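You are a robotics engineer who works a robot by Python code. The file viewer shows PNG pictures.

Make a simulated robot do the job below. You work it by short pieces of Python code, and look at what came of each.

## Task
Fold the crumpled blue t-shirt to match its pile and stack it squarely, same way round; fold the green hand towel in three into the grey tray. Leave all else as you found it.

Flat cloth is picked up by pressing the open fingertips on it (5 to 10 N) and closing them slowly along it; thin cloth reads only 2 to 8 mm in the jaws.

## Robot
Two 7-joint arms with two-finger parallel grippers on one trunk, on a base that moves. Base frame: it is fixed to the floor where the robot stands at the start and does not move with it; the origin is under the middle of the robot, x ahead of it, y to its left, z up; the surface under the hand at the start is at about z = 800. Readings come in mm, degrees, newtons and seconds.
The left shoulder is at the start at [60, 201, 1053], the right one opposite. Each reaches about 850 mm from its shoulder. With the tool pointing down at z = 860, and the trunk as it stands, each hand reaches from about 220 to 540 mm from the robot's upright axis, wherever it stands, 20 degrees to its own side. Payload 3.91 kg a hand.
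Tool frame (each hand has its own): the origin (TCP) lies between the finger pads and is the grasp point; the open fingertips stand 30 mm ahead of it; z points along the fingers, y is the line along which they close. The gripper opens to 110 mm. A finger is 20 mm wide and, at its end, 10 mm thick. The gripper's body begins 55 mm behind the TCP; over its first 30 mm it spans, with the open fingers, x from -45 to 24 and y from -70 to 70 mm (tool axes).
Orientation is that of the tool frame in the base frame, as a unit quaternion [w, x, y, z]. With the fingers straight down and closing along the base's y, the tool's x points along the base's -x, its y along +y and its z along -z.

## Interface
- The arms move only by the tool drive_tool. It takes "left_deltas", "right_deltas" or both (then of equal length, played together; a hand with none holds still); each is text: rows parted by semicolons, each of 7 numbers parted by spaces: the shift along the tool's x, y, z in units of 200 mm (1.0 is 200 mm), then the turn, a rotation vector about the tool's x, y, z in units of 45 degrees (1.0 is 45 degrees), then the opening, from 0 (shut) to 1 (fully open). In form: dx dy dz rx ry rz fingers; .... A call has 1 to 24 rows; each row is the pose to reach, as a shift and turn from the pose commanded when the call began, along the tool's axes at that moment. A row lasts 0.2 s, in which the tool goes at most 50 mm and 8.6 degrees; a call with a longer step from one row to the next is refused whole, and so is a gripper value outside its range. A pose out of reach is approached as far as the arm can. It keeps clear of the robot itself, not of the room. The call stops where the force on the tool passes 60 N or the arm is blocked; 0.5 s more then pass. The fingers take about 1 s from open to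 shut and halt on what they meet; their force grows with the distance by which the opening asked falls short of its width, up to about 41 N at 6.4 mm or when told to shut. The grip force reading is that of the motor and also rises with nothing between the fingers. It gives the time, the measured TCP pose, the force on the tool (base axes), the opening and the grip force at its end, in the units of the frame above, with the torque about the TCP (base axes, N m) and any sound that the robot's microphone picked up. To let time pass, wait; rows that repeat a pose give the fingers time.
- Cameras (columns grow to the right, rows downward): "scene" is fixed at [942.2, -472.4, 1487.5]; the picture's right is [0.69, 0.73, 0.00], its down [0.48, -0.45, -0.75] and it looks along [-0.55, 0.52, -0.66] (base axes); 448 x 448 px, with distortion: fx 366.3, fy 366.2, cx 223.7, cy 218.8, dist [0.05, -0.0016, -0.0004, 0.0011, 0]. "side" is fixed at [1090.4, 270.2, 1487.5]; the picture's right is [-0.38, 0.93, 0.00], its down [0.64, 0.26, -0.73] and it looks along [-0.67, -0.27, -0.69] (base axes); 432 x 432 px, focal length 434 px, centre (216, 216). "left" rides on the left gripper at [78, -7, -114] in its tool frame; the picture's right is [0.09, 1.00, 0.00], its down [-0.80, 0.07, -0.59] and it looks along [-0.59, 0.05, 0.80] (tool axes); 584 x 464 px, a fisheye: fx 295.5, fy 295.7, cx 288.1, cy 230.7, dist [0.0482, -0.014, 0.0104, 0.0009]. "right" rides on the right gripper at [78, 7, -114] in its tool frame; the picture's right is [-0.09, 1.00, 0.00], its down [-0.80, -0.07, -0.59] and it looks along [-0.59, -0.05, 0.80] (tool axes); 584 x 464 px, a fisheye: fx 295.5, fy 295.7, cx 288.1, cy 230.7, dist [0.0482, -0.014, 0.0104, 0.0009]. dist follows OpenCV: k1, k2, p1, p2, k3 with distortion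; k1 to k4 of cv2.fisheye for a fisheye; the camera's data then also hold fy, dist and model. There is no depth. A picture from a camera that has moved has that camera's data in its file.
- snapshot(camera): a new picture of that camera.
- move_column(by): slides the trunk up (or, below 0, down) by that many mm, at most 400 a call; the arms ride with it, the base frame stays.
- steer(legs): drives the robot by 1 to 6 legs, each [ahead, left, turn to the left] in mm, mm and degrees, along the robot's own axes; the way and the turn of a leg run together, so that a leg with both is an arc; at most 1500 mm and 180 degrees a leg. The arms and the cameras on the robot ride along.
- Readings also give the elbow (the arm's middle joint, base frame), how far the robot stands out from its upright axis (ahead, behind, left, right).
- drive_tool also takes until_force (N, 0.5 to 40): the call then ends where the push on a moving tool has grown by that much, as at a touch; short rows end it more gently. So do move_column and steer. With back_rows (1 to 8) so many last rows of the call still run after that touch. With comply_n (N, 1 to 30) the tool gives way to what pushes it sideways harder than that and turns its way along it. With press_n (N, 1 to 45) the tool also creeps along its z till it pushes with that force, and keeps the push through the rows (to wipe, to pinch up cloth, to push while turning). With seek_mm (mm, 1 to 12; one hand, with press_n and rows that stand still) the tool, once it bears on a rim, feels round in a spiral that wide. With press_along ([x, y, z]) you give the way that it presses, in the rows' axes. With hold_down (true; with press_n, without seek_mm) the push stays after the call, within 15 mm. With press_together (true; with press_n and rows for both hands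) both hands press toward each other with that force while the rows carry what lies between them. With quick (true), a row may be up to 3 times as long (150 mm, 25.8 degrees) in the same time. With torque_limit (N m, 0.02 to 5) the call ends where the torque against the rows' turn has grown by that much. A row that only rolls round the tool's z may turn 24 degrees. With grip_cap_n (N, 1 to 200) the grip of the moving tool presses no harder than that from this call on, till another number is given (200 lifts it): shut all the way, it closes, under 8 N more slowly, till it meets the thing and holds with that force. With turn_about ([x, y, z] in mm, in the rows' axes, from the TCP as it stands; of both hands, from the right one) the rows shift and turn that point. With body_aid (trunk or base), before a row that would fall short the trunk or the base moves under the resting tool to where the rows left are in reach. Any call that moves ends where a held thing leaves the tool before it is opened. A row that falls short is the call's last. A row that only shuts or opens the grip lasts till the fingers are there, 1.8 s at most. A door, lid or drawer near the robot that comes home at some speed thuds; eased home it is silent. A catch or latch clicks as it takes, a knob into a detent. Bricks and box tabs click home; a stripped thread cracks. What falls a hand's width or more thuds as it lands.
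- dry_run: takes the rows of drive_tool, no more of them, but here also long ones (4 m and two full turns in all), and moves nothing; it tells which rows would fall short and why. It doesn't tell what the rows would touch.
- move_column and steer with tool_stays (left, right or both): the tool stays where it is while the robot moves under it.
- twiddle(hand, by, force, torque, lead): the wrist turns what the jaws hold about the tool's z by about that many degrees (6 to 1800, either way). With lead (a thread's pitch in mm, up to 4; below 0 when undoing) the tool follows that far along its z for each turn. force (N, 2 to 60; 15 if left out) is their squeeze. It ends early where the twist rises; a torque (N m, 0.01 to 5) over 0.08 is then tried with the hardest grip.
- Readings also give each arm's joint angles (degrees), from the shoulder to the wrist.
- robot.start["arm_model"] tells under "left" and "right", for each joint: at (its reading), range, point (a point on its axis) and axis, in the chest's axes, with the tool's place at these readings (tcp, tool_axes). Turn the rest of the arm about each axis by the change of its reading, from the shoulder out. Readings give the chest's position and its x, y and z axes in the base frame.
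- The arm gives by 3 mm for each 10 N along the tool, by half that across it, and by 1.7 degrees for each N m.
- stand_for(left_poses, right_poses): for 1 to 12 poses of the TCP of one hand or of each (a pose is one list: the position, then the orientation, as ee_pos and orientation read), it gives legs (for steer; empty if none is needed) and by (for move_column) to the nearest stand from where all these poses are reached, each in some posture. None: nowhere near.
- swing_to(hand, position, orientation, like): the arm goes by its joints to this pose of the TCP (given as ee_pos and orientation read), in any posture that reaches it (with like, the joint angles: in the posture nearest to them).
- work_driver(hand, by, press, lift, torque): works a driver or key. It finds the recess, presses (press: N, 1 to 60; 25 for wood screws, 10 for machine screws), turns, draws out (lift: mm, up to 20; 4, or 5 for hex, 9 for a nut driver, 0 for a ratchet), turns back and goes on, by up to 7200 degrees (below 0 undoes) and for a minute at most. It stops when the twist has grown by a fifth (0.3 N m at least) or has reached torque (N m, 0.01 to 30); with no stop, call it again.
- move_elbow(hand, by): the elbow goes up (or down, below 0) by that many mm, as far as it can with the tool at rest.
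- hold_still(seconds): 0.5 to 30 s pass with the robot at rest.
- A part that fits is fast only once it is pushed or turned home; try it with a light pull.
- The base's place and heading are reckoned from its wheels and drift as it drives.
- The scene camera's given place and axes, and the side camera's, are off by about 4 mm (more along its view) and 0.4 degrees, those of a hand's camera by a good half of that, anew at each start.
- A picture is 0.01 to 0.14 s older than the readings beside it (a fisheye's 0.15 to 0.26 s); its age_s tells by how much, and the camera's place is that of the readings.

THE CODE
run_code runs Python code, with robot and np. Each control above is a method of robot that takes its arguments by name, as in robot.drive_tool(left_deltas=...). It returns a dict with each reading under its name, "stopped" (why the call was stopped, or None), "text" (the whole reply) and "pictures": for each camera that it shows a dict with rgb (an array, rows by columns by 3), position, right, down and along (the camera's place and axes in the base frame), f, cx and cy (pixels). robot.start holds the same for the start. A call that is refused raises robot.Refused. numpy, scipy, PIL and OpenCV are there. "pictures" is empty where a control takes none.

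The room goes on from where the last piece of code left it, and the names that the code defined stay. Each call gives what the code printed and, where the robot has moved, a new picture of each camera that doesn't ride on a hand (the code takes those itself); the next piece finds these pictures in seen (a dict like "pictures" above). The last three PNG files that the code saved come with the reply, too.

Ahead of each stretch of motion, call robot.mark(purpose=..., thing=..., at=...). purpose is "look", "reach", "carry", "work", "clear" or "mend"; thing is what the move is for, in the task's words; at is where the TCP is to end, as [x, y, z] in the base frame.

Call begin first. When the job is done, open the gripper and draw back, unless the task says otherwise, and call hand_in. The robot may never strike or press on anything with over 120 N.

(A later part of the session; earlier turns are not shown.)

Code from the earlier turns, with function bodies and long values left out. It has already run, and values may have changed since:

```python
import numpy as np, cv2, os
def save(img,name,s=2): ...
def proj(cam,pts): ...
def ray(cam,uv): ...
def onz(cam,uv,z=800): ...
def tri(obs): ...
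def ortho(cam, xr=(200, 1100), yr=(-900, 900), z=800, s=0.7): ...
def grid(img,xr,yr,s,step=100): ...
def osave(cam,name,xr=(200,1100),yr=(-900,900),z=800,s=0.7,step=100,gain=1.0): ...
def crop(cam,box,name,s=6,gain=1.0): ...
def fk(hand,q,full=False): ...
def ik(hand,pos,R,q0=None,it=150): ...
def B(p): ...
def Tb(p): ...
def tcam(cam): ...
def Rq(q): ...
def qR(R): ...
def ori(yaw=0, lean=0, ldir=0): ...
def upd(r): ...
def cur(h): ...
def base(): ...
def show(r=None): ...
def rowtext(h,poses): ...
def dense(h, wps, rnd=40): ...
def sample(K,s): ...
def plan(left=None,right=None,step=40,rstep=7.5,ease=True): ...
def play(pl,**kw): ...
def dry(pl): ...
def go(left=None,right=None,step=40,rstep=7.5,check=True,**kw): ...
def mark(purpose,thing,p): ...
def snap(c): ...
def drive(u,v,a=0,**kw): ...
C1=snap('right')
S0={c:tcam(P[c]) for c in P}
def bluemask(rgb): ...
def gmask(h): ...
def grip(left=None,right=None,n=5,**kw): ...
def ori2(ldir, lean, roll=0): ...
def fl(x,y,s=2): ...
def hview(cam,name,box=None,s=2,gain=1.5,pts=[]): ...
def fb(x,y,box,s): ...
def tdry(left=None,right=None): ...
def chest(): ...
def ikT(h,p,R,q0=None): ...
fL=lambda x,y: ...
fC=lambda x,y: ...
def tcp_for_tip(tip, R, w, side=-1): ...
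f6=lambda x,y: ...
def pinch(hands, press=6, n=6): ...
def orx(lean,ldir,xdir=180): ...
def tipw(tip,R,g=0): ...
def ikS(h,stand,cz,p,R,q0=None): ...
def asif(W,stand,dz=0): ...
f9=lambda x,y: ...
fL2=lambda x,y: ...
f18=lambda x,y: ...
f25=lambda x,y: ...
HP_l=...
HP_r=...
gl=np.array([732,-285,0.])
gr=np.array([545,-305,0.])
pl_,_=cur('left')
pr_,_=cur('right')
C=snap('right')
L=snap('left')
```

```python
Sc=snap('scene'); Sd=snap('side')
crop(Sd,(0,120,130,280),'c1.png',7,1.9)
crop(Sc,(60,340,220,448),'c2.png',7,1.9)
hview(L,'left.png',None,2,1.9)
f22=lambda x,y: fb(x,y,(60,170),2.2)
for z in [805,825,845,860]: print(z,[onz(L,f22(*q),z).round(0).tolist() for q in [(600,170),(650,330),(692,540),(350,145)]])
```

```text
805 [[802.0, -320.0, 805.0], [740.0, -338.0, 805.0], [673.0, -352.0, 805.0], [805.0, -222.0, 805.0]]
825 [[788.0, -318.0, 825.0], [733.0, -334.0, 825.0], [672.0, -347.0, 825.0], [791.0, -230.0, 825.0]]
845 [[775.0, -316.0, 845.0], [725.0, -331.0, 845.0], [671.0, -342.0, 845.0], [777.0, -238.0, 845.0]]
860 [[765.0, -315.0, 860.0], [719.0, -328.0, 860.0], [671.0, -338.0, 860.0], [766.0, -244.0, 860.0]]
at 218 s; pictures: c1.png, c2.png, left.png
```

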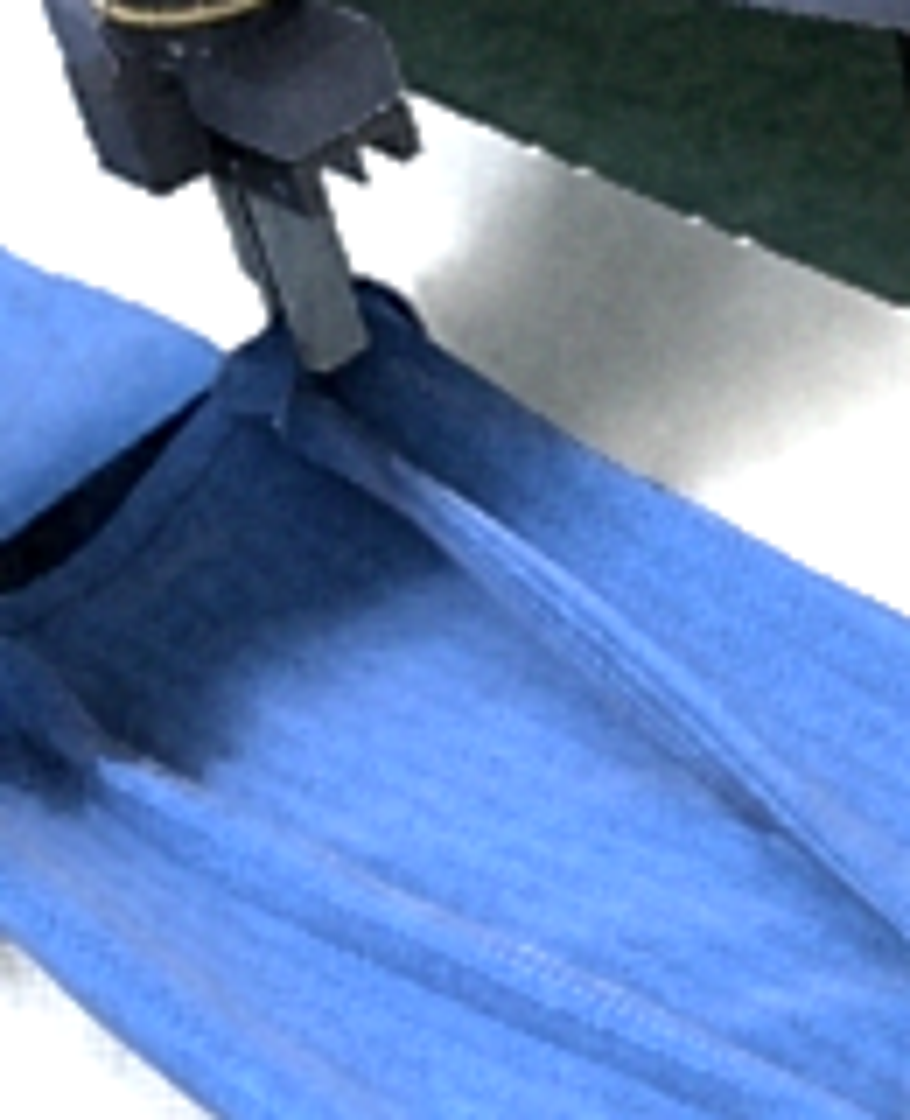

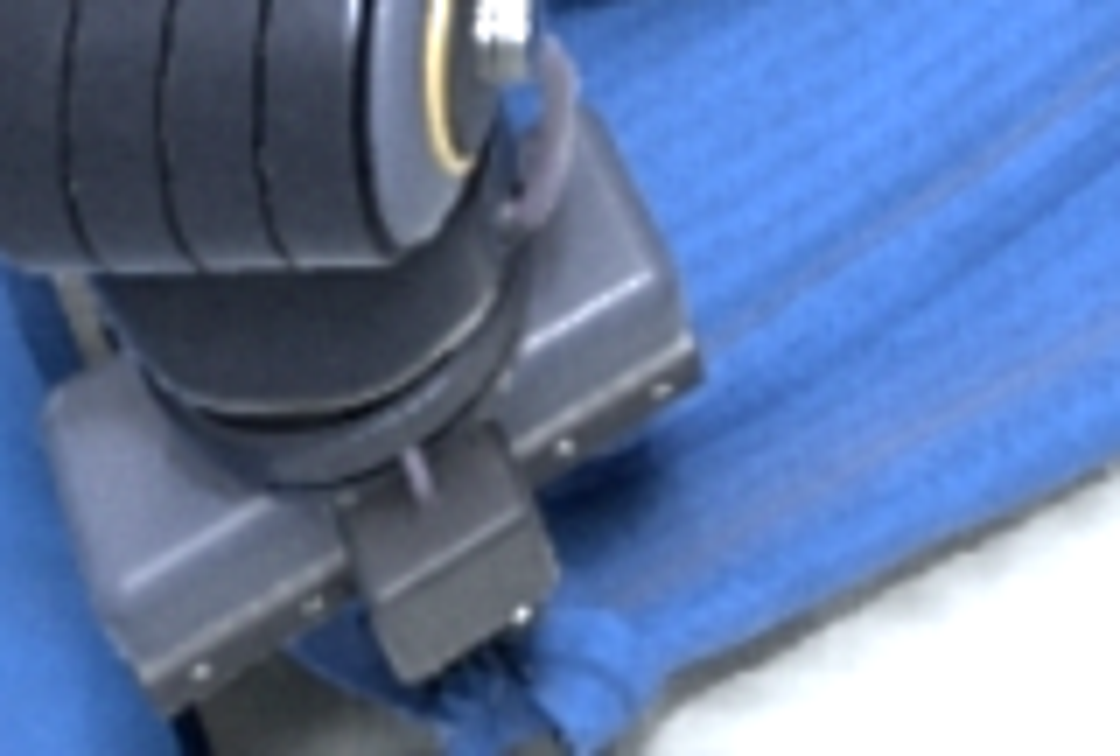

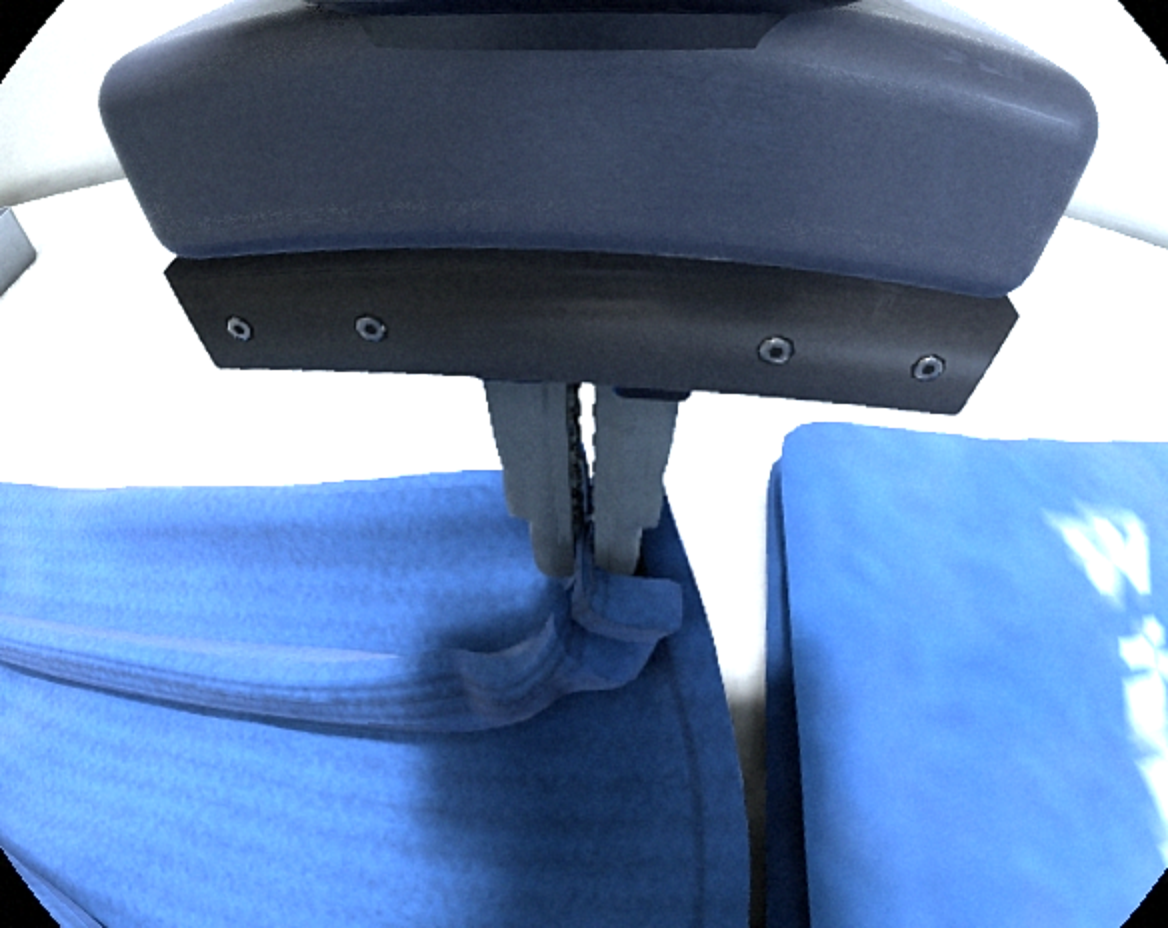

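```python
print('neck near',tri([(Sc,(322,238)),(Sd,(285,304))]),'neck far',tri([(Sc,(368,279)),(Sd,(243,370))]))
print(onz(Sd,(285,304),805).round(0),onz(Sd,(243,370),805).round(0),'towel corner',onz(Sd,(319,254),803).round(0))
osave(Sd,'o.png',xr=(450,900),yr=(-350,350),z=808,s=1.6,step=50,gain=1.5)
osave(C1,'o1.png',xr=(520,880),yr=(-760,-330),z=832,s=2.4,step=20,gain=1.4)
```

```text
neck near (array([552.00447021, 316.38897113, 800.66644572]), [6.1, 6.1]) neck far (array([708.06398864, 314.66455589, 793.7658437 ]), [8.2, 8.2])
[548. 317. 805.] [704. 317. 805.] towel corner [394. 320. 803.]
at 218 s; pictures: o.png, o1.png
```

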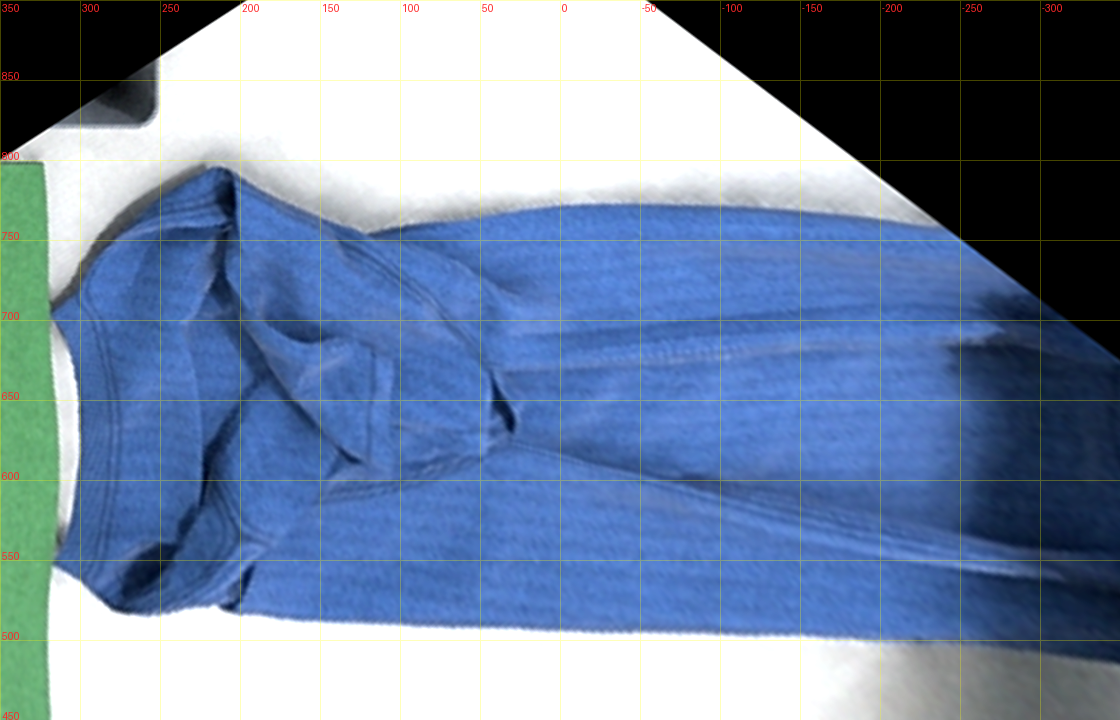

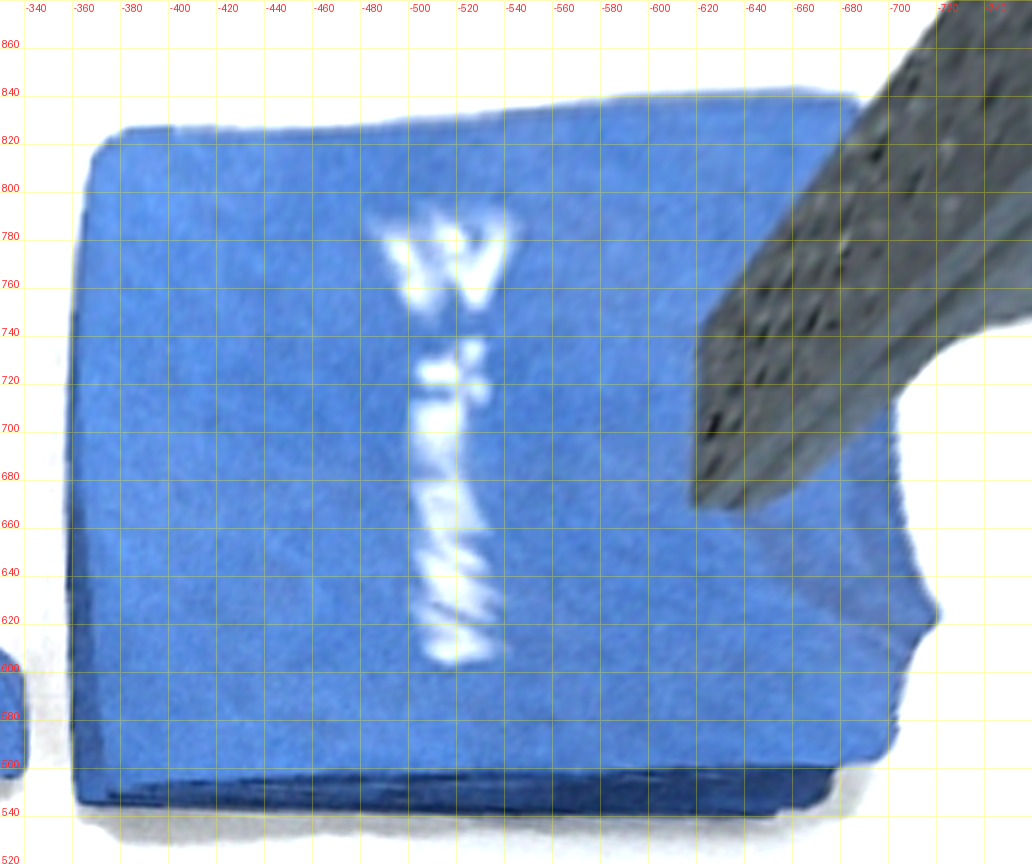

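```python
H_l=[tipw([785,-320,925],ori(0,3,0)),tipw([825,-400,945],ori(0,8,-30)),tipw([828,-560,935],ori(0,14,-30)),tipw([820,-612,890],ori(0,16,-30))]
H_r=[tipw([585,-338,915],ori(0)),tipw([612,-418,930],ori(0)),tipw([614,-578,915],ori(0)),tipw([608,-630,872],ori(0))]
mark('carry','blue t-shirt',H_l[-1][0])
r=go(left=H_l,right=H_r,step=30); show()
C=snap('right'); L=snap('left'); Sd=snap('side')
hview(C,'right.png',None,1.8,1.7); hview(L,'left.png',None,1.8,1.7)
osave(Sd,'o.png',xr=(450,900),yr=(-500,100),z=812,s=1.6,step=50,gain=1.5)
```

```text
t 222.2 stopped None base [ 1.901e+02 -4.332e+02  3.000e-01] chest z 1141.5
  left [ 813.3 -607.6  918.1] z [ 0.24 -0.14 -0.96] y [ 0.01  0.99 -0.14] w 3.2 gf 40.8 F [0.1 0.3 0.3] q [-28, 86, 11, 36, -35, 56, 46]
  right [ 608.9 -629.2  902.5] z [ 0. -0. -1.] y [ 0.  1. -0.] w 3.4 gf 16.8 F [ 0.3 -0.  -0.8] q [-12, 43, -16, 114, -22, 26, 21]
at 223 s; pictures: scene, side, right.png, left.png, o.png
```

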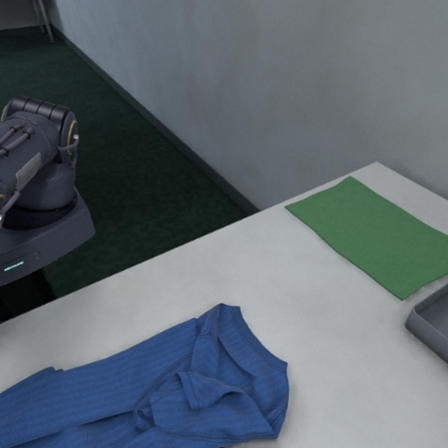

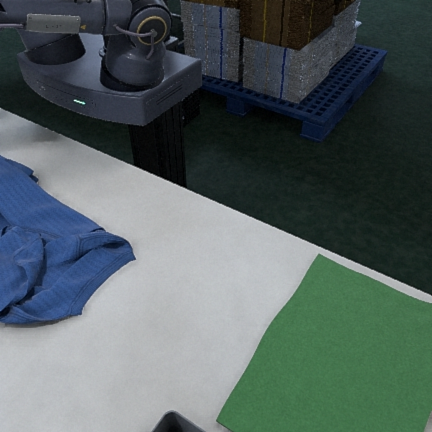

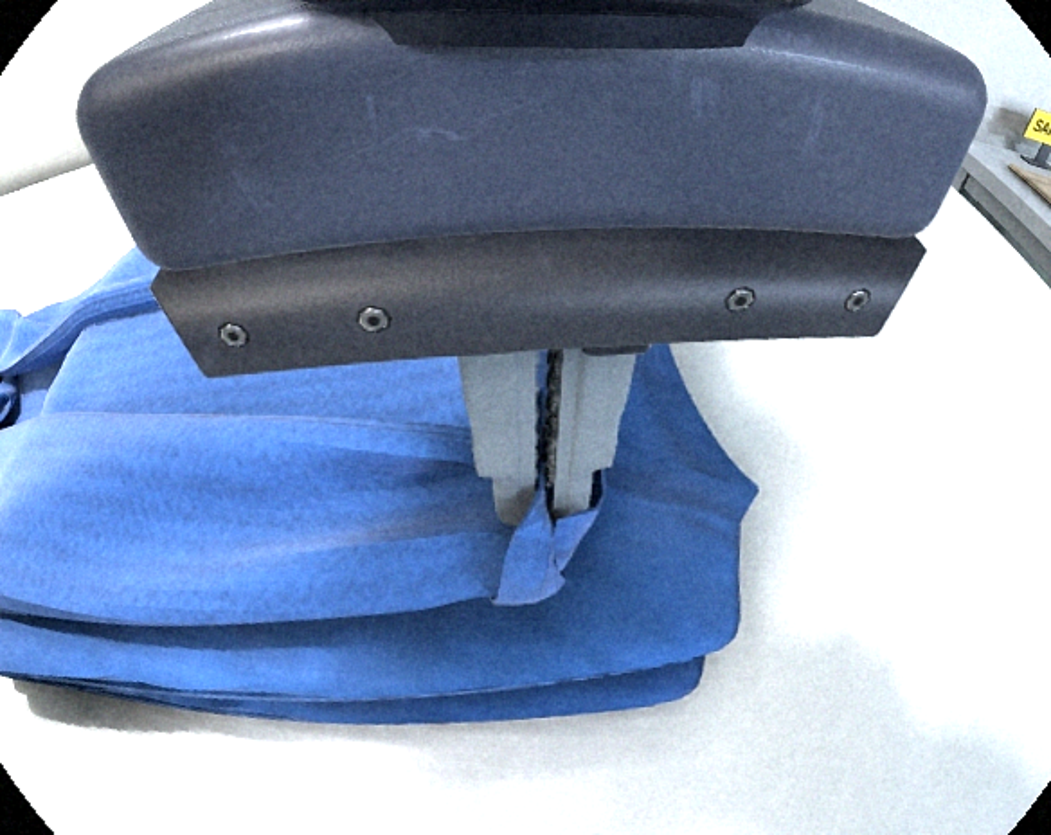

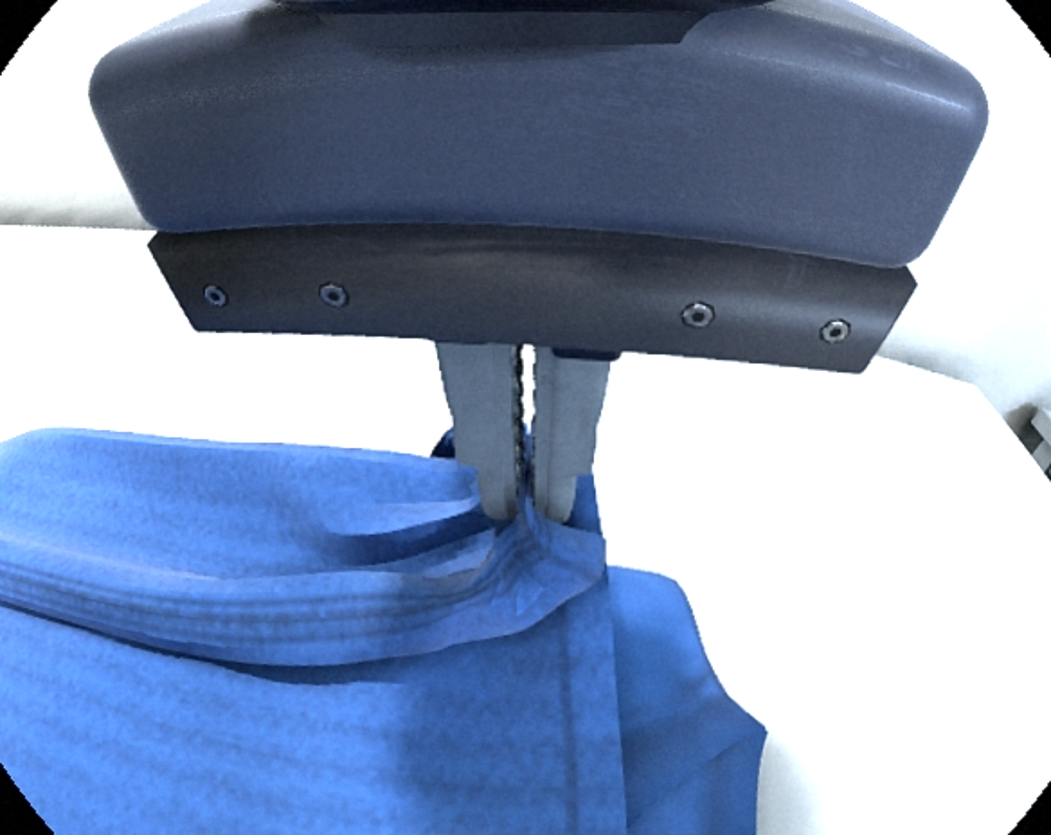

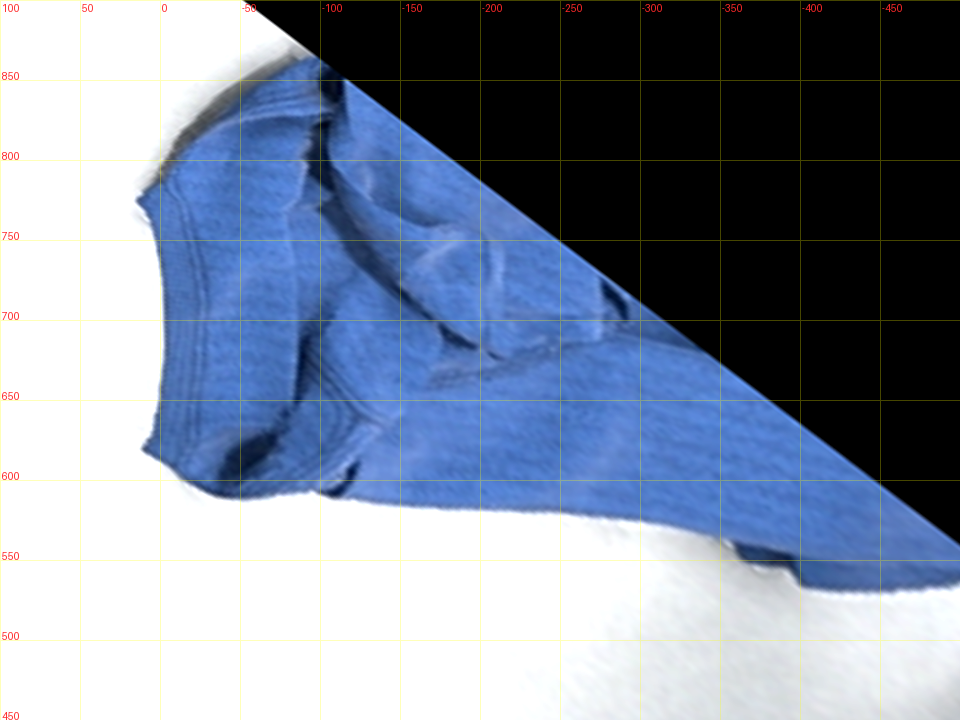

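```python
for z in [832]:
    print('pile near',[onz(C,f18(*q),z).round(0).tolist() for q in [(0,672),(250,698),(500,686),(690,655),(737,635),(757,490)]])
    print('pile far',[onz(L,f18(*q),z).round(0).tolist() for q in [(610,567),(678,580),(767,732)]])
for z in [842,855]:
    print(z,'strip near',[onz(C,f18(*q),z).round(0).tolist() for q in [(0,613),(170,626),(350,617),(490,600)]])
    print(z,'strip far',[onz(L,f18(*q),z).round(0).tolist() for q in [(0,445),(60,428),(250,441),(430,457),(590,476)]],'hem',[onz(L,f18(*q),z).round(0).tolist() for q in [(608,580),(626,830)]])
```

```text
pile near [[551.0, -391.0, 832.0], [554.0, -525.0, 832.0], [558.0, -614.0, 832.0], [561.0, -680.0, 832.0], [565.0, -699.0, 832.0], [623.0, -725.0, 832.0]]
pile far [[838.0, -651.0, 832.0], [836.0, -681.0, 832.0], [770.0, -711.0, 832.0]]
842 strip near [[575.0, -393.0, 842.0], [577.0, -493.0, 842.0], [582.0, -565.0, 842.0], [586.0, -613.0, 842.0]]
842 strip far [[825.0, -353.0, 842.0], [845.0, -381.0, 842.0], [864.0, -487.0, 842.0], [875.0, -569.0, 842.0], [880.0, -641.0, 842.0]] hem [[825.0, -648.0, 842.0], [734.0, -653.0, 842.0]]
855 strip near [[572.0, -410.0, 855.0], [574.0, -502.0, 855.0], [578.0, -569.0, 855.0], [582.0, -614.0, 855.0]]
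855 strip far [[816.0, -372.0, 855.0], [835.0, -398.0, 855.0], [852.0, -495.0, 855.0], [862.0, -571.0, 855.0], [866.0, -638.0, 855.0]] hem [[816.0, -644.0, 855.0], [732.0, -648.0, 855.0]]
at 223 s; pictures: none, as the robot has not moved
```

```python
H_l=[tipw([790,-620,895],ori(0,14,-30)),tipw([785,-630,868],ori(0,12,-20)),tipw([783,-630,848],ori(0,10,-10))]
H_r=[tipw([580,-636,885],ori(0)),tipw([585,-644,862],ori(0,6,90)),tipw([590,-642,845],ori(0,12,90))]
mark('carry','blue t-shirt',H_l[-1][0])
r=go(left=H_l,right=H_r,step=18); show()
C=snap('right'); L=snap('left'); Sd=snap('side')
hview(C,'right.png',None,1.8,1.7); hview(L,'left.png',None,1.8,1.7)
```

```text
t 224.6 stopped None base [ 1.901e+02 -4.332e+02  3.000e-01] chest z 1141.5
  left [ 777.9 -629.2  878.5] z [ 0.17 -0.03 -0.98] y [ 0.    1.   -0.03] w 3.4 gf 41.2 F [-0.4  0.3  1.6] q [-33, 94, 10, 29, -34, 63, 48]
  right [ 590.6 -648.4  875.1] z [-0.01  0.21 -0.98] y [-0.01  0.98  0.21] w 3.4 gf 16.8 F [-0.4 -0.4  0.4] q [10, 43, -3, 115, -17, 21, 4]
at 225 s; pictures: scene, side, right.png, left.png
```

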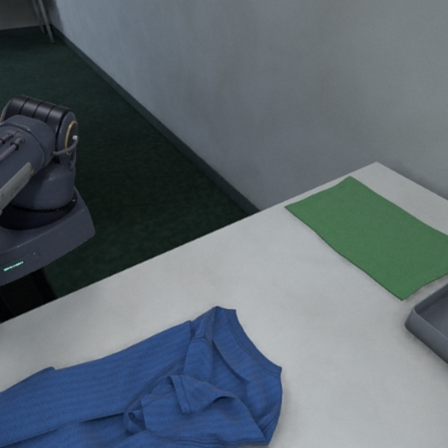

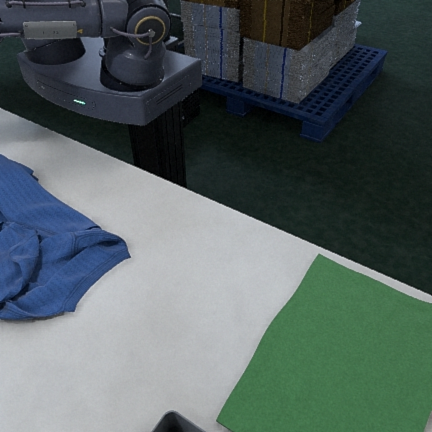

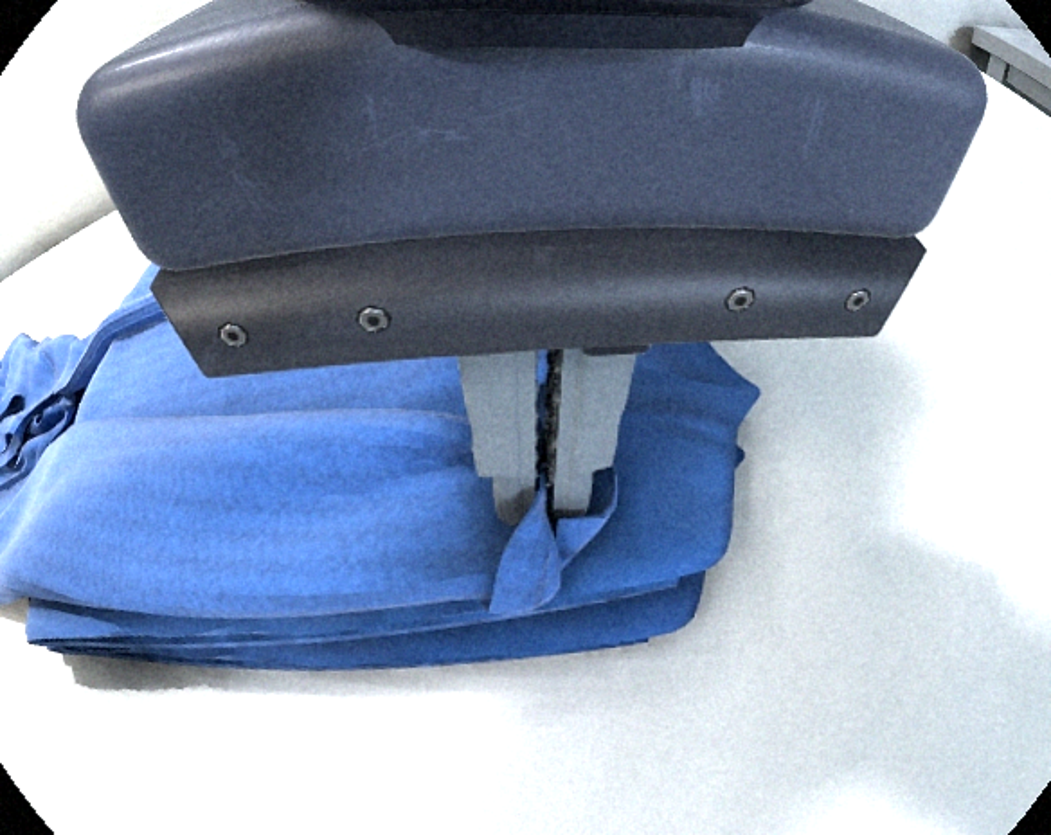

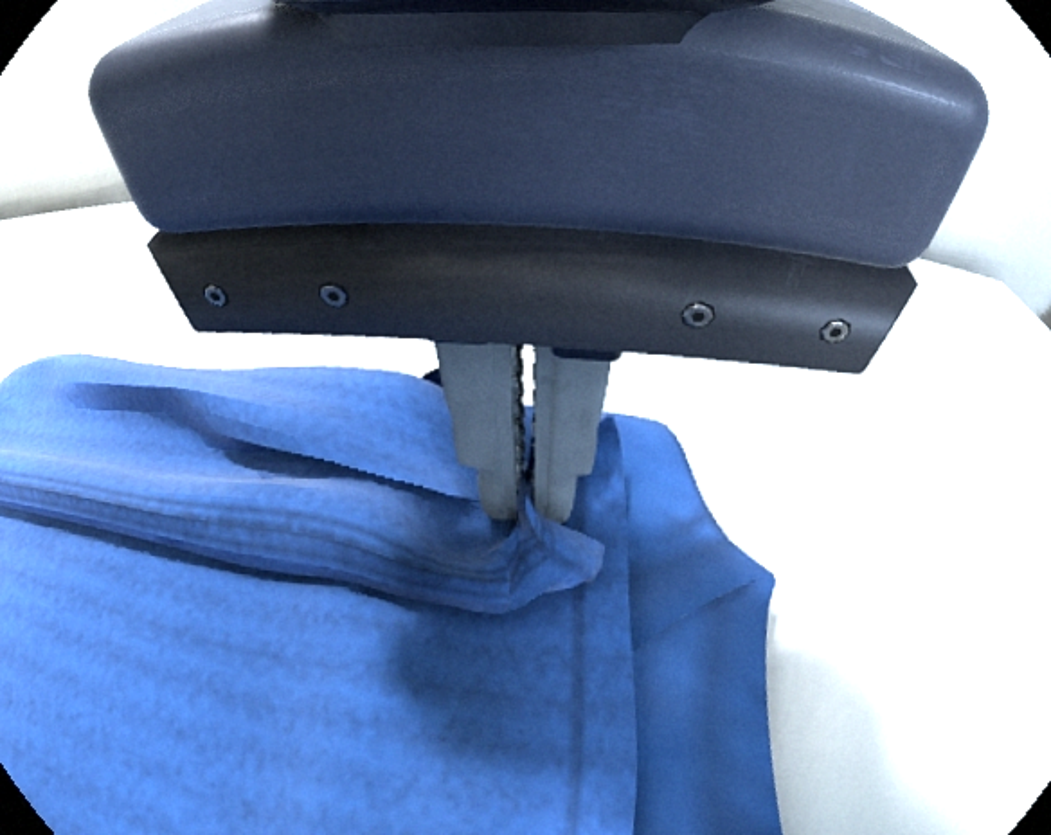

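```python
z=832
print('pile near',[onz(C,f18(*q),z).round(0).tolist() for q in [(28,638),(250,641),(500,613),(690,572),(722,560),(760,390)]])
print('pile far',[onz(L,f18(*q),z).round(0).tolist() for q in [(625,415),(668,425),(775,580)]])
for z in [840,848]:
    print(z,'strip near',[onz(C,f18(*q),z).round(0).tolist() for q in [(30,596),(200,617),(350,615),(490,606)]])
    print(z,'strip far',[onz(L,f18(*q),z).round(0).tolist() for q in [(0,380),(60,355),(250,367),(420,378),(612,417)]],'hem',[onz(L,f18(*q),z).round(0).tolist() for q in [(626,520),(637,780)]])
```

```text
pile near [[552.0, -377.0, 832.0], [554.0, -534.0, 832.0], [558.0, -627.0, 832.0], [561.0, -686.0, 832.0], [563.0, -696.0, 832.0], [622.0, -727.0, 832.0]]
pile far [[841.0, -663.0, 832.0], [837.0, -681.0, 832.0], [768.0, -712.0, 832.0]]
840 strip near [[572.0, -383.0, 840.0], [562.0, -514.0, 840.0], [560.0, -580.0, 840.0], [558.0, -626.0, 840.0]]
840 strip far [[818.0, -338.0, 840.0], [842.0, -371.0, 840.0], [842.0, -501.0, 840.0], [843.0, -579.0, 840.0], [830.0, -656.0, 840.0]] hem [[783.0, -660.0, 840.0], [703.0, -662.0, 840.0]]
848 strip near [[569.0, -398.0, 848.0], [559.0, -523.0, 848.0], [557.0, -585.0, 848.0], [556.0, -628.0, 848.0]]
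848 strip far [[810.0, -355.0, 848.0], [832.0, -386.0, 848.0], [833.0, -508.0, 848.0], [834.0, -582.0, 848.0], [822.0, -655.0, 848.0]] hem [[777.0, -658.0, 848.0], [702.0, -660.0, 848.0]]
at 225 s; pictures: none, as the robot has not moved
```

```python
print('leg',onz(S0['right'],(35,81),0).round(0))
pl_,Rl=cur('left'); pr_,Rr=cur('right')
mark('clear','blue t-shirt',[790,-560,1010])
r=go(left=[(pl_+[0,-2,3],Rl,0.12),(pl_+[0,-5,9],Rl,0.25),(pl_+[0,-8,55],Rl,0.3),([785,-540,1020],ori(0,10,-20),0.55)],
     right=[(pr_+[0,-2,3],Rr,0.12),(pr_+[0,-6,9],Rr,0.25),(pr_+[0,-15,55],Rr,0.3),([590,-560,1020],ori(0),0.55)],step=35); show()
C=snap('right'); L=snap('left')
hview(C,'right.png',(60,170,520,464),2.3,1.6); hview(L,'left.png',(60,170,520,464),2.3,1.6)
mark('reach','blue t-shirt',[800,-30,910])
r=drive(190,-240,0)
r=go(left=[([795,-150,1000],ori(0,5,0),0.55),([797,-35,915],ori(0),0.55)],right=[([600,-160,1000],ori(0),0.55),([600,-35,915],ori(0),0.55)],step=45); show()
C=snap('right'); L=snap('left')
osave(C,'o1.png',xr=(530,710),yr=(-150,70),z=810,s=4.5,step=20,gain=1.6)
```

```text
leg [  422. -1109.     0.]
t 227.0 stopped None base [ 1.901e+02 -4.332e+02  3.000e-01] chest z 1141.7
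  left [ 785.  -539.9 1018.9] z [ 0.16 -0.06 -0.99] y [ 0.01  1.   -0.05] w 60.1 gf 0.0 F [-0.   0.2  0.1] q [-26, 68, 13, 51, -34, 66, 45]
  right [ 589.5 -560.6 1019.3] z [ 0.  0. -1.] y [0. 1. 0.] w 60.1 gf 0.0 F [-0.5 -0.7 -0.8] q [-22, 28, -7, 114, -23, 46, 33]
t 232.1 stopped None base [ 1.886e+02 -2.428e+02 -1.000e-01] chest z 1141.3
  left [797.2 -36.1 914.4] z [-0. -0. -1.] y [ 0.  1. -0.] w 60.1 gf 0.1 F [-0.   0.2  0.5] q [6, 61, 10, 66, -34, 58, 18]
  right [599.4 -35.4 915.1] z [ 0. -0. -1.] y [-0.  1. -0.] w 60.1 gf 0.0 F [-0.  -0.5 -0.5] q [-48, 74, -1, 69, -16, 53, 59]
at 232 s; pictures: scene, side, right.png, left.png, o1.png
```

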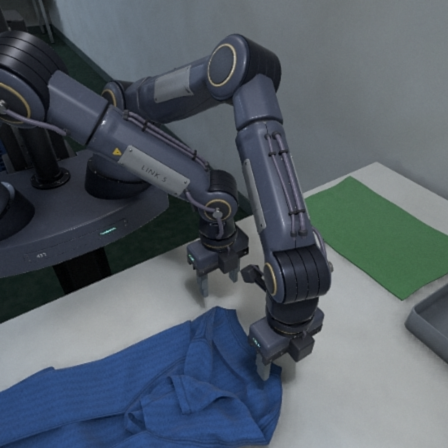

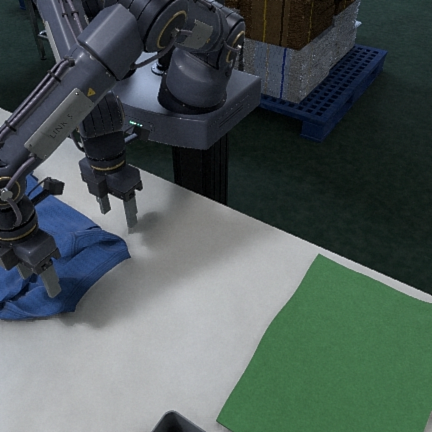

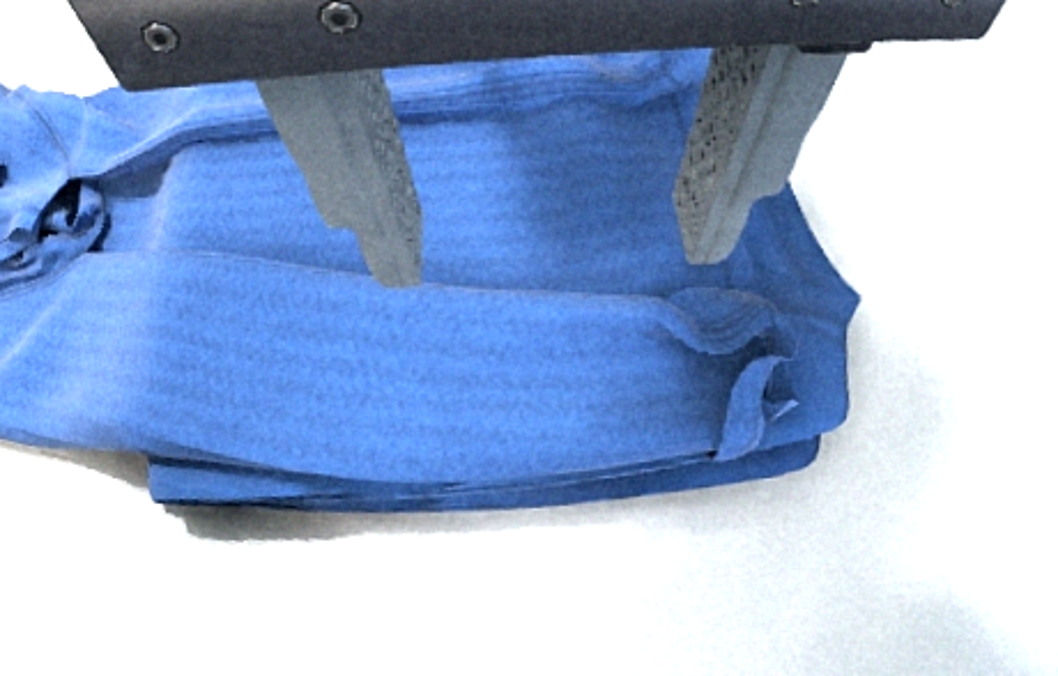

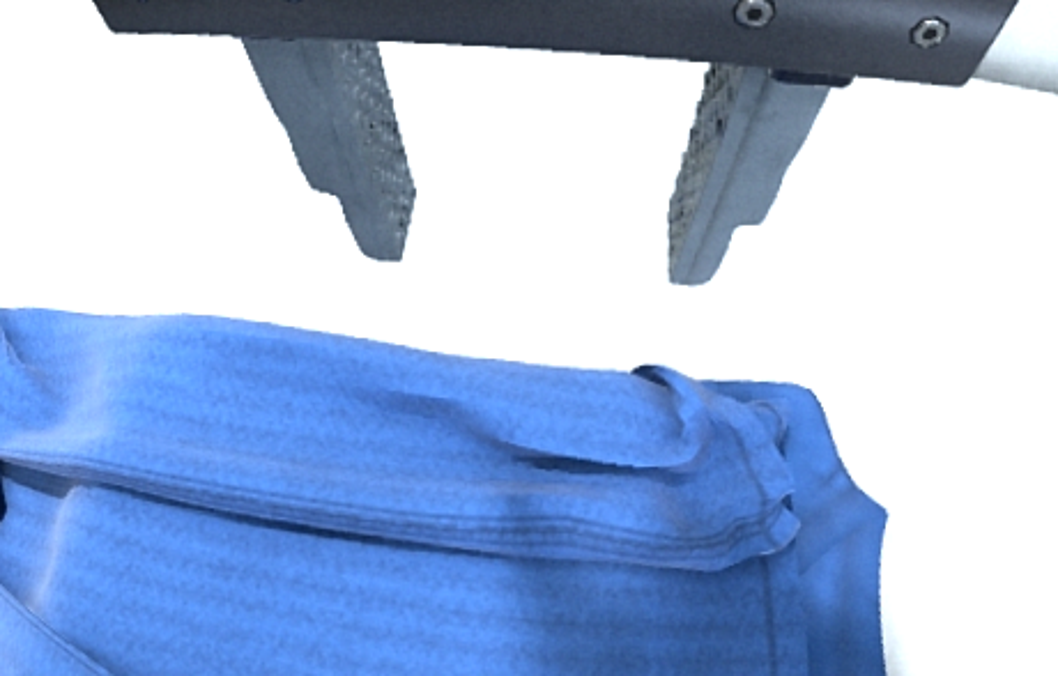

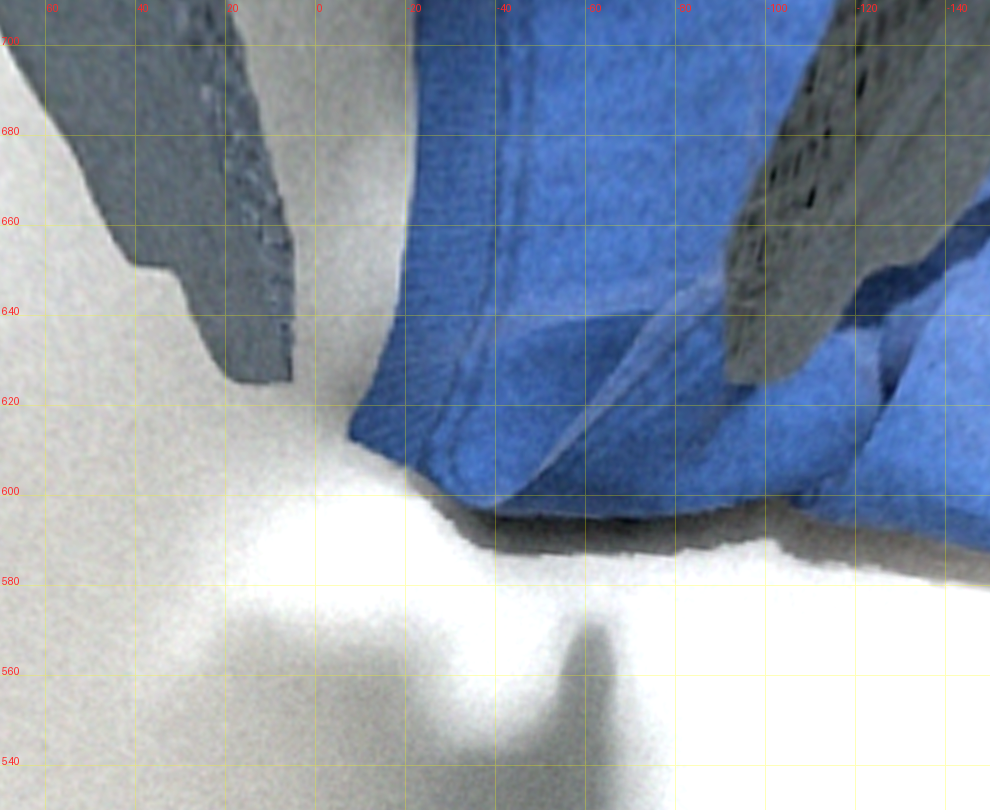

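```python
osave(L,'o2.png',xr=(710,890),yr=(-150,70),z=810,s=4.5,step=20,gain=1.7)
hview(C,'right.png',(60,170,520,464),2.3,1.7); hview(L,'left.png',(60,170,520,464),2.3,1.7)
```

```text
at 232 s; pictures: o2.png, right.png, left.png
```

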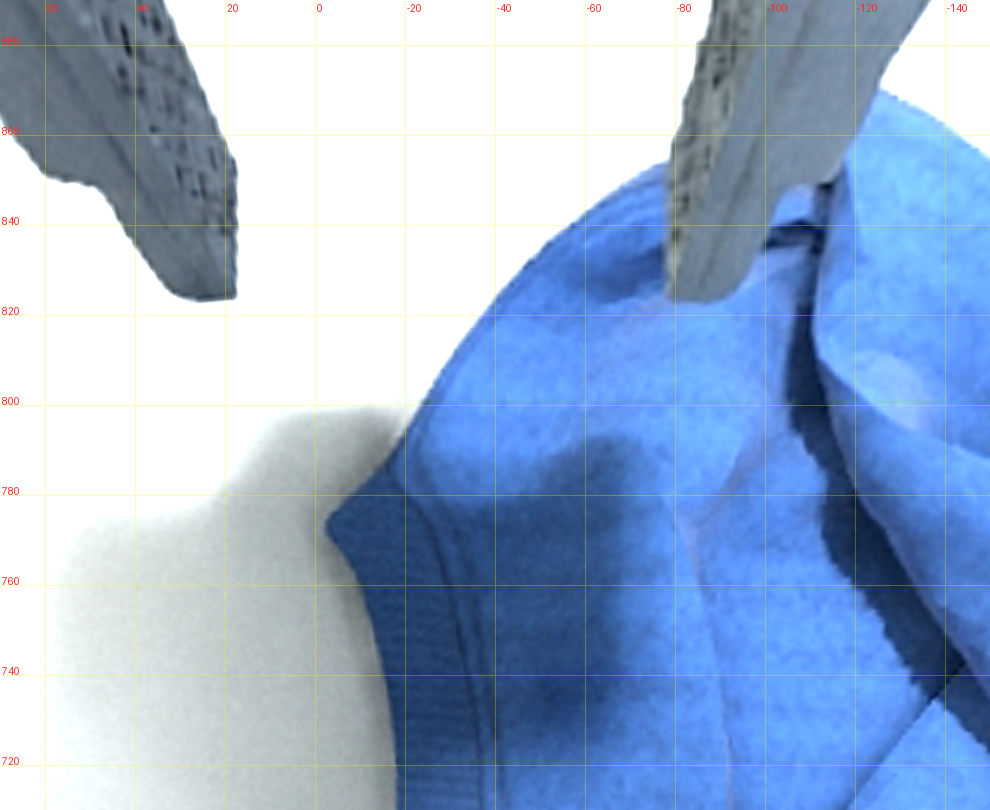

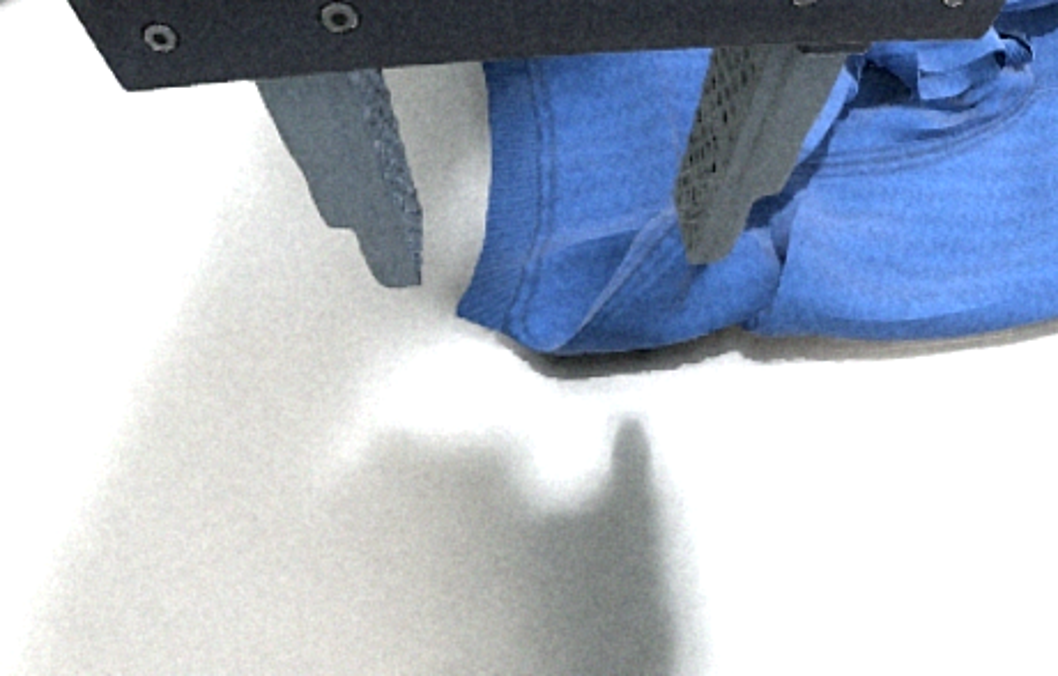

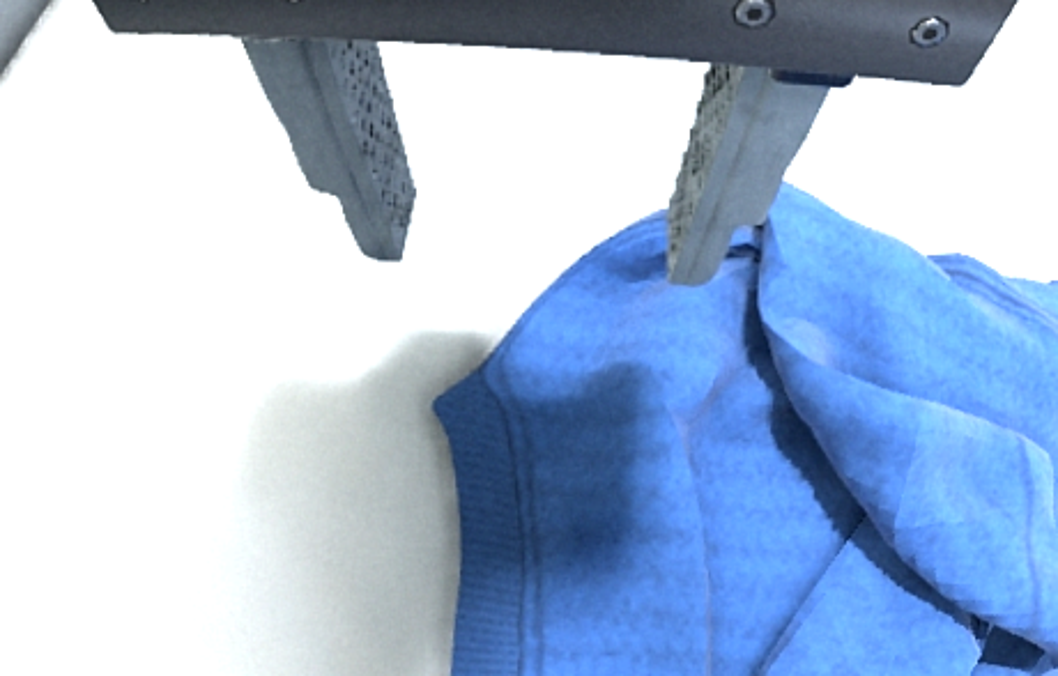

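```python
gl=np.array([810,-40,0.]); gr=np.array([611,-33,0.])
Rl=ori(0,3,-90); Rr=ori(0,5,-90)
mark('reach','blue t-shirt',gl+[0,0,833])
r=go(left=[tipw(gl+[0,0,845],Rl,0.47),tipw(gl+[0,0,809],Rl,0.47)],right=[tipw(gr+[0,0,845],Rr,0.55),tipw(gr+[0,0,809],Rr,0.55)],step=25)
r=pinch(['left','right']); show()
mark('work','blue t-shirt',[800,-655,900])
r=go(left=[tipw([808,-50,850],ori(0,3,0)),tipw([800,-120,925],ori(0,12,45))],right=[tipw([609,-45,850],ori(0)),tipw([600,-114,925],ori(0,10,90))],step=28); show()
C=snap('right'); L=snap('left')
hview(C,'right.png',(60,170,584,464),2.1,1.7); hview(L,'left.png',(60,170,584,464),2.1,1.7)
```

```text
pressed left [809.4 -38.7 832.2] [0.1, 0.1, 0.4]
pressed right [611.5 -31.  833. ] [-0.9, -0.3, 4.1]
STOPPED stopped in row 5 (right hand): the held thing left the tool; the commanded pose is now the measured one
t 237.4 stopped stopped in row 5 (right hand): the held thing left the tool; the commanded pose is now the measured one base [ 1.887e+02 -2.428e+02 -1.000e-01] chest z 1141.2
  left [810.8 -39.2 832. ] z [-0.   -0.06 -1.  ] y [-0.    1.   -0.06] w 6.2 gf 1.3 F [-0.3 -0.2  2.3] q [9, 72, 10, 58, -33, 53, 15]
  right [612.1 -30.4 833.6] z [-0.   -0.09 -1.  ] y [ 0.    1.   -0.09] w 9.0 gf 3.9 F [0.1 0.1 1.9] q [-47, 88, -3, 57, -17, 55, 59]
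t 240.3 stopped None base [ 1.886e+02 -2.428e+02 -1.000e-01] chest z 1141.3
  left [ 795.3 -124.8  953.6] z [ 0.15  0.15 -0.98] y [-0.01  0.99  0.15] w 2.7 gf 41.1 F [-0.5 -0.1  0.2] q [-12, 58, 1, 72, -39, 54, 36]
  right [ 599.  -119.8  954.3] z [-0.    0.17 -0.98] y [0.   0.98 0.17] w 3.8 gf 26.0 F [ 0.1 -0.2 -0.6] q [-38, 57, 2, 92, -15, 38, 51]
at 241 s; pictures: scene, side, right.png, left.png
```

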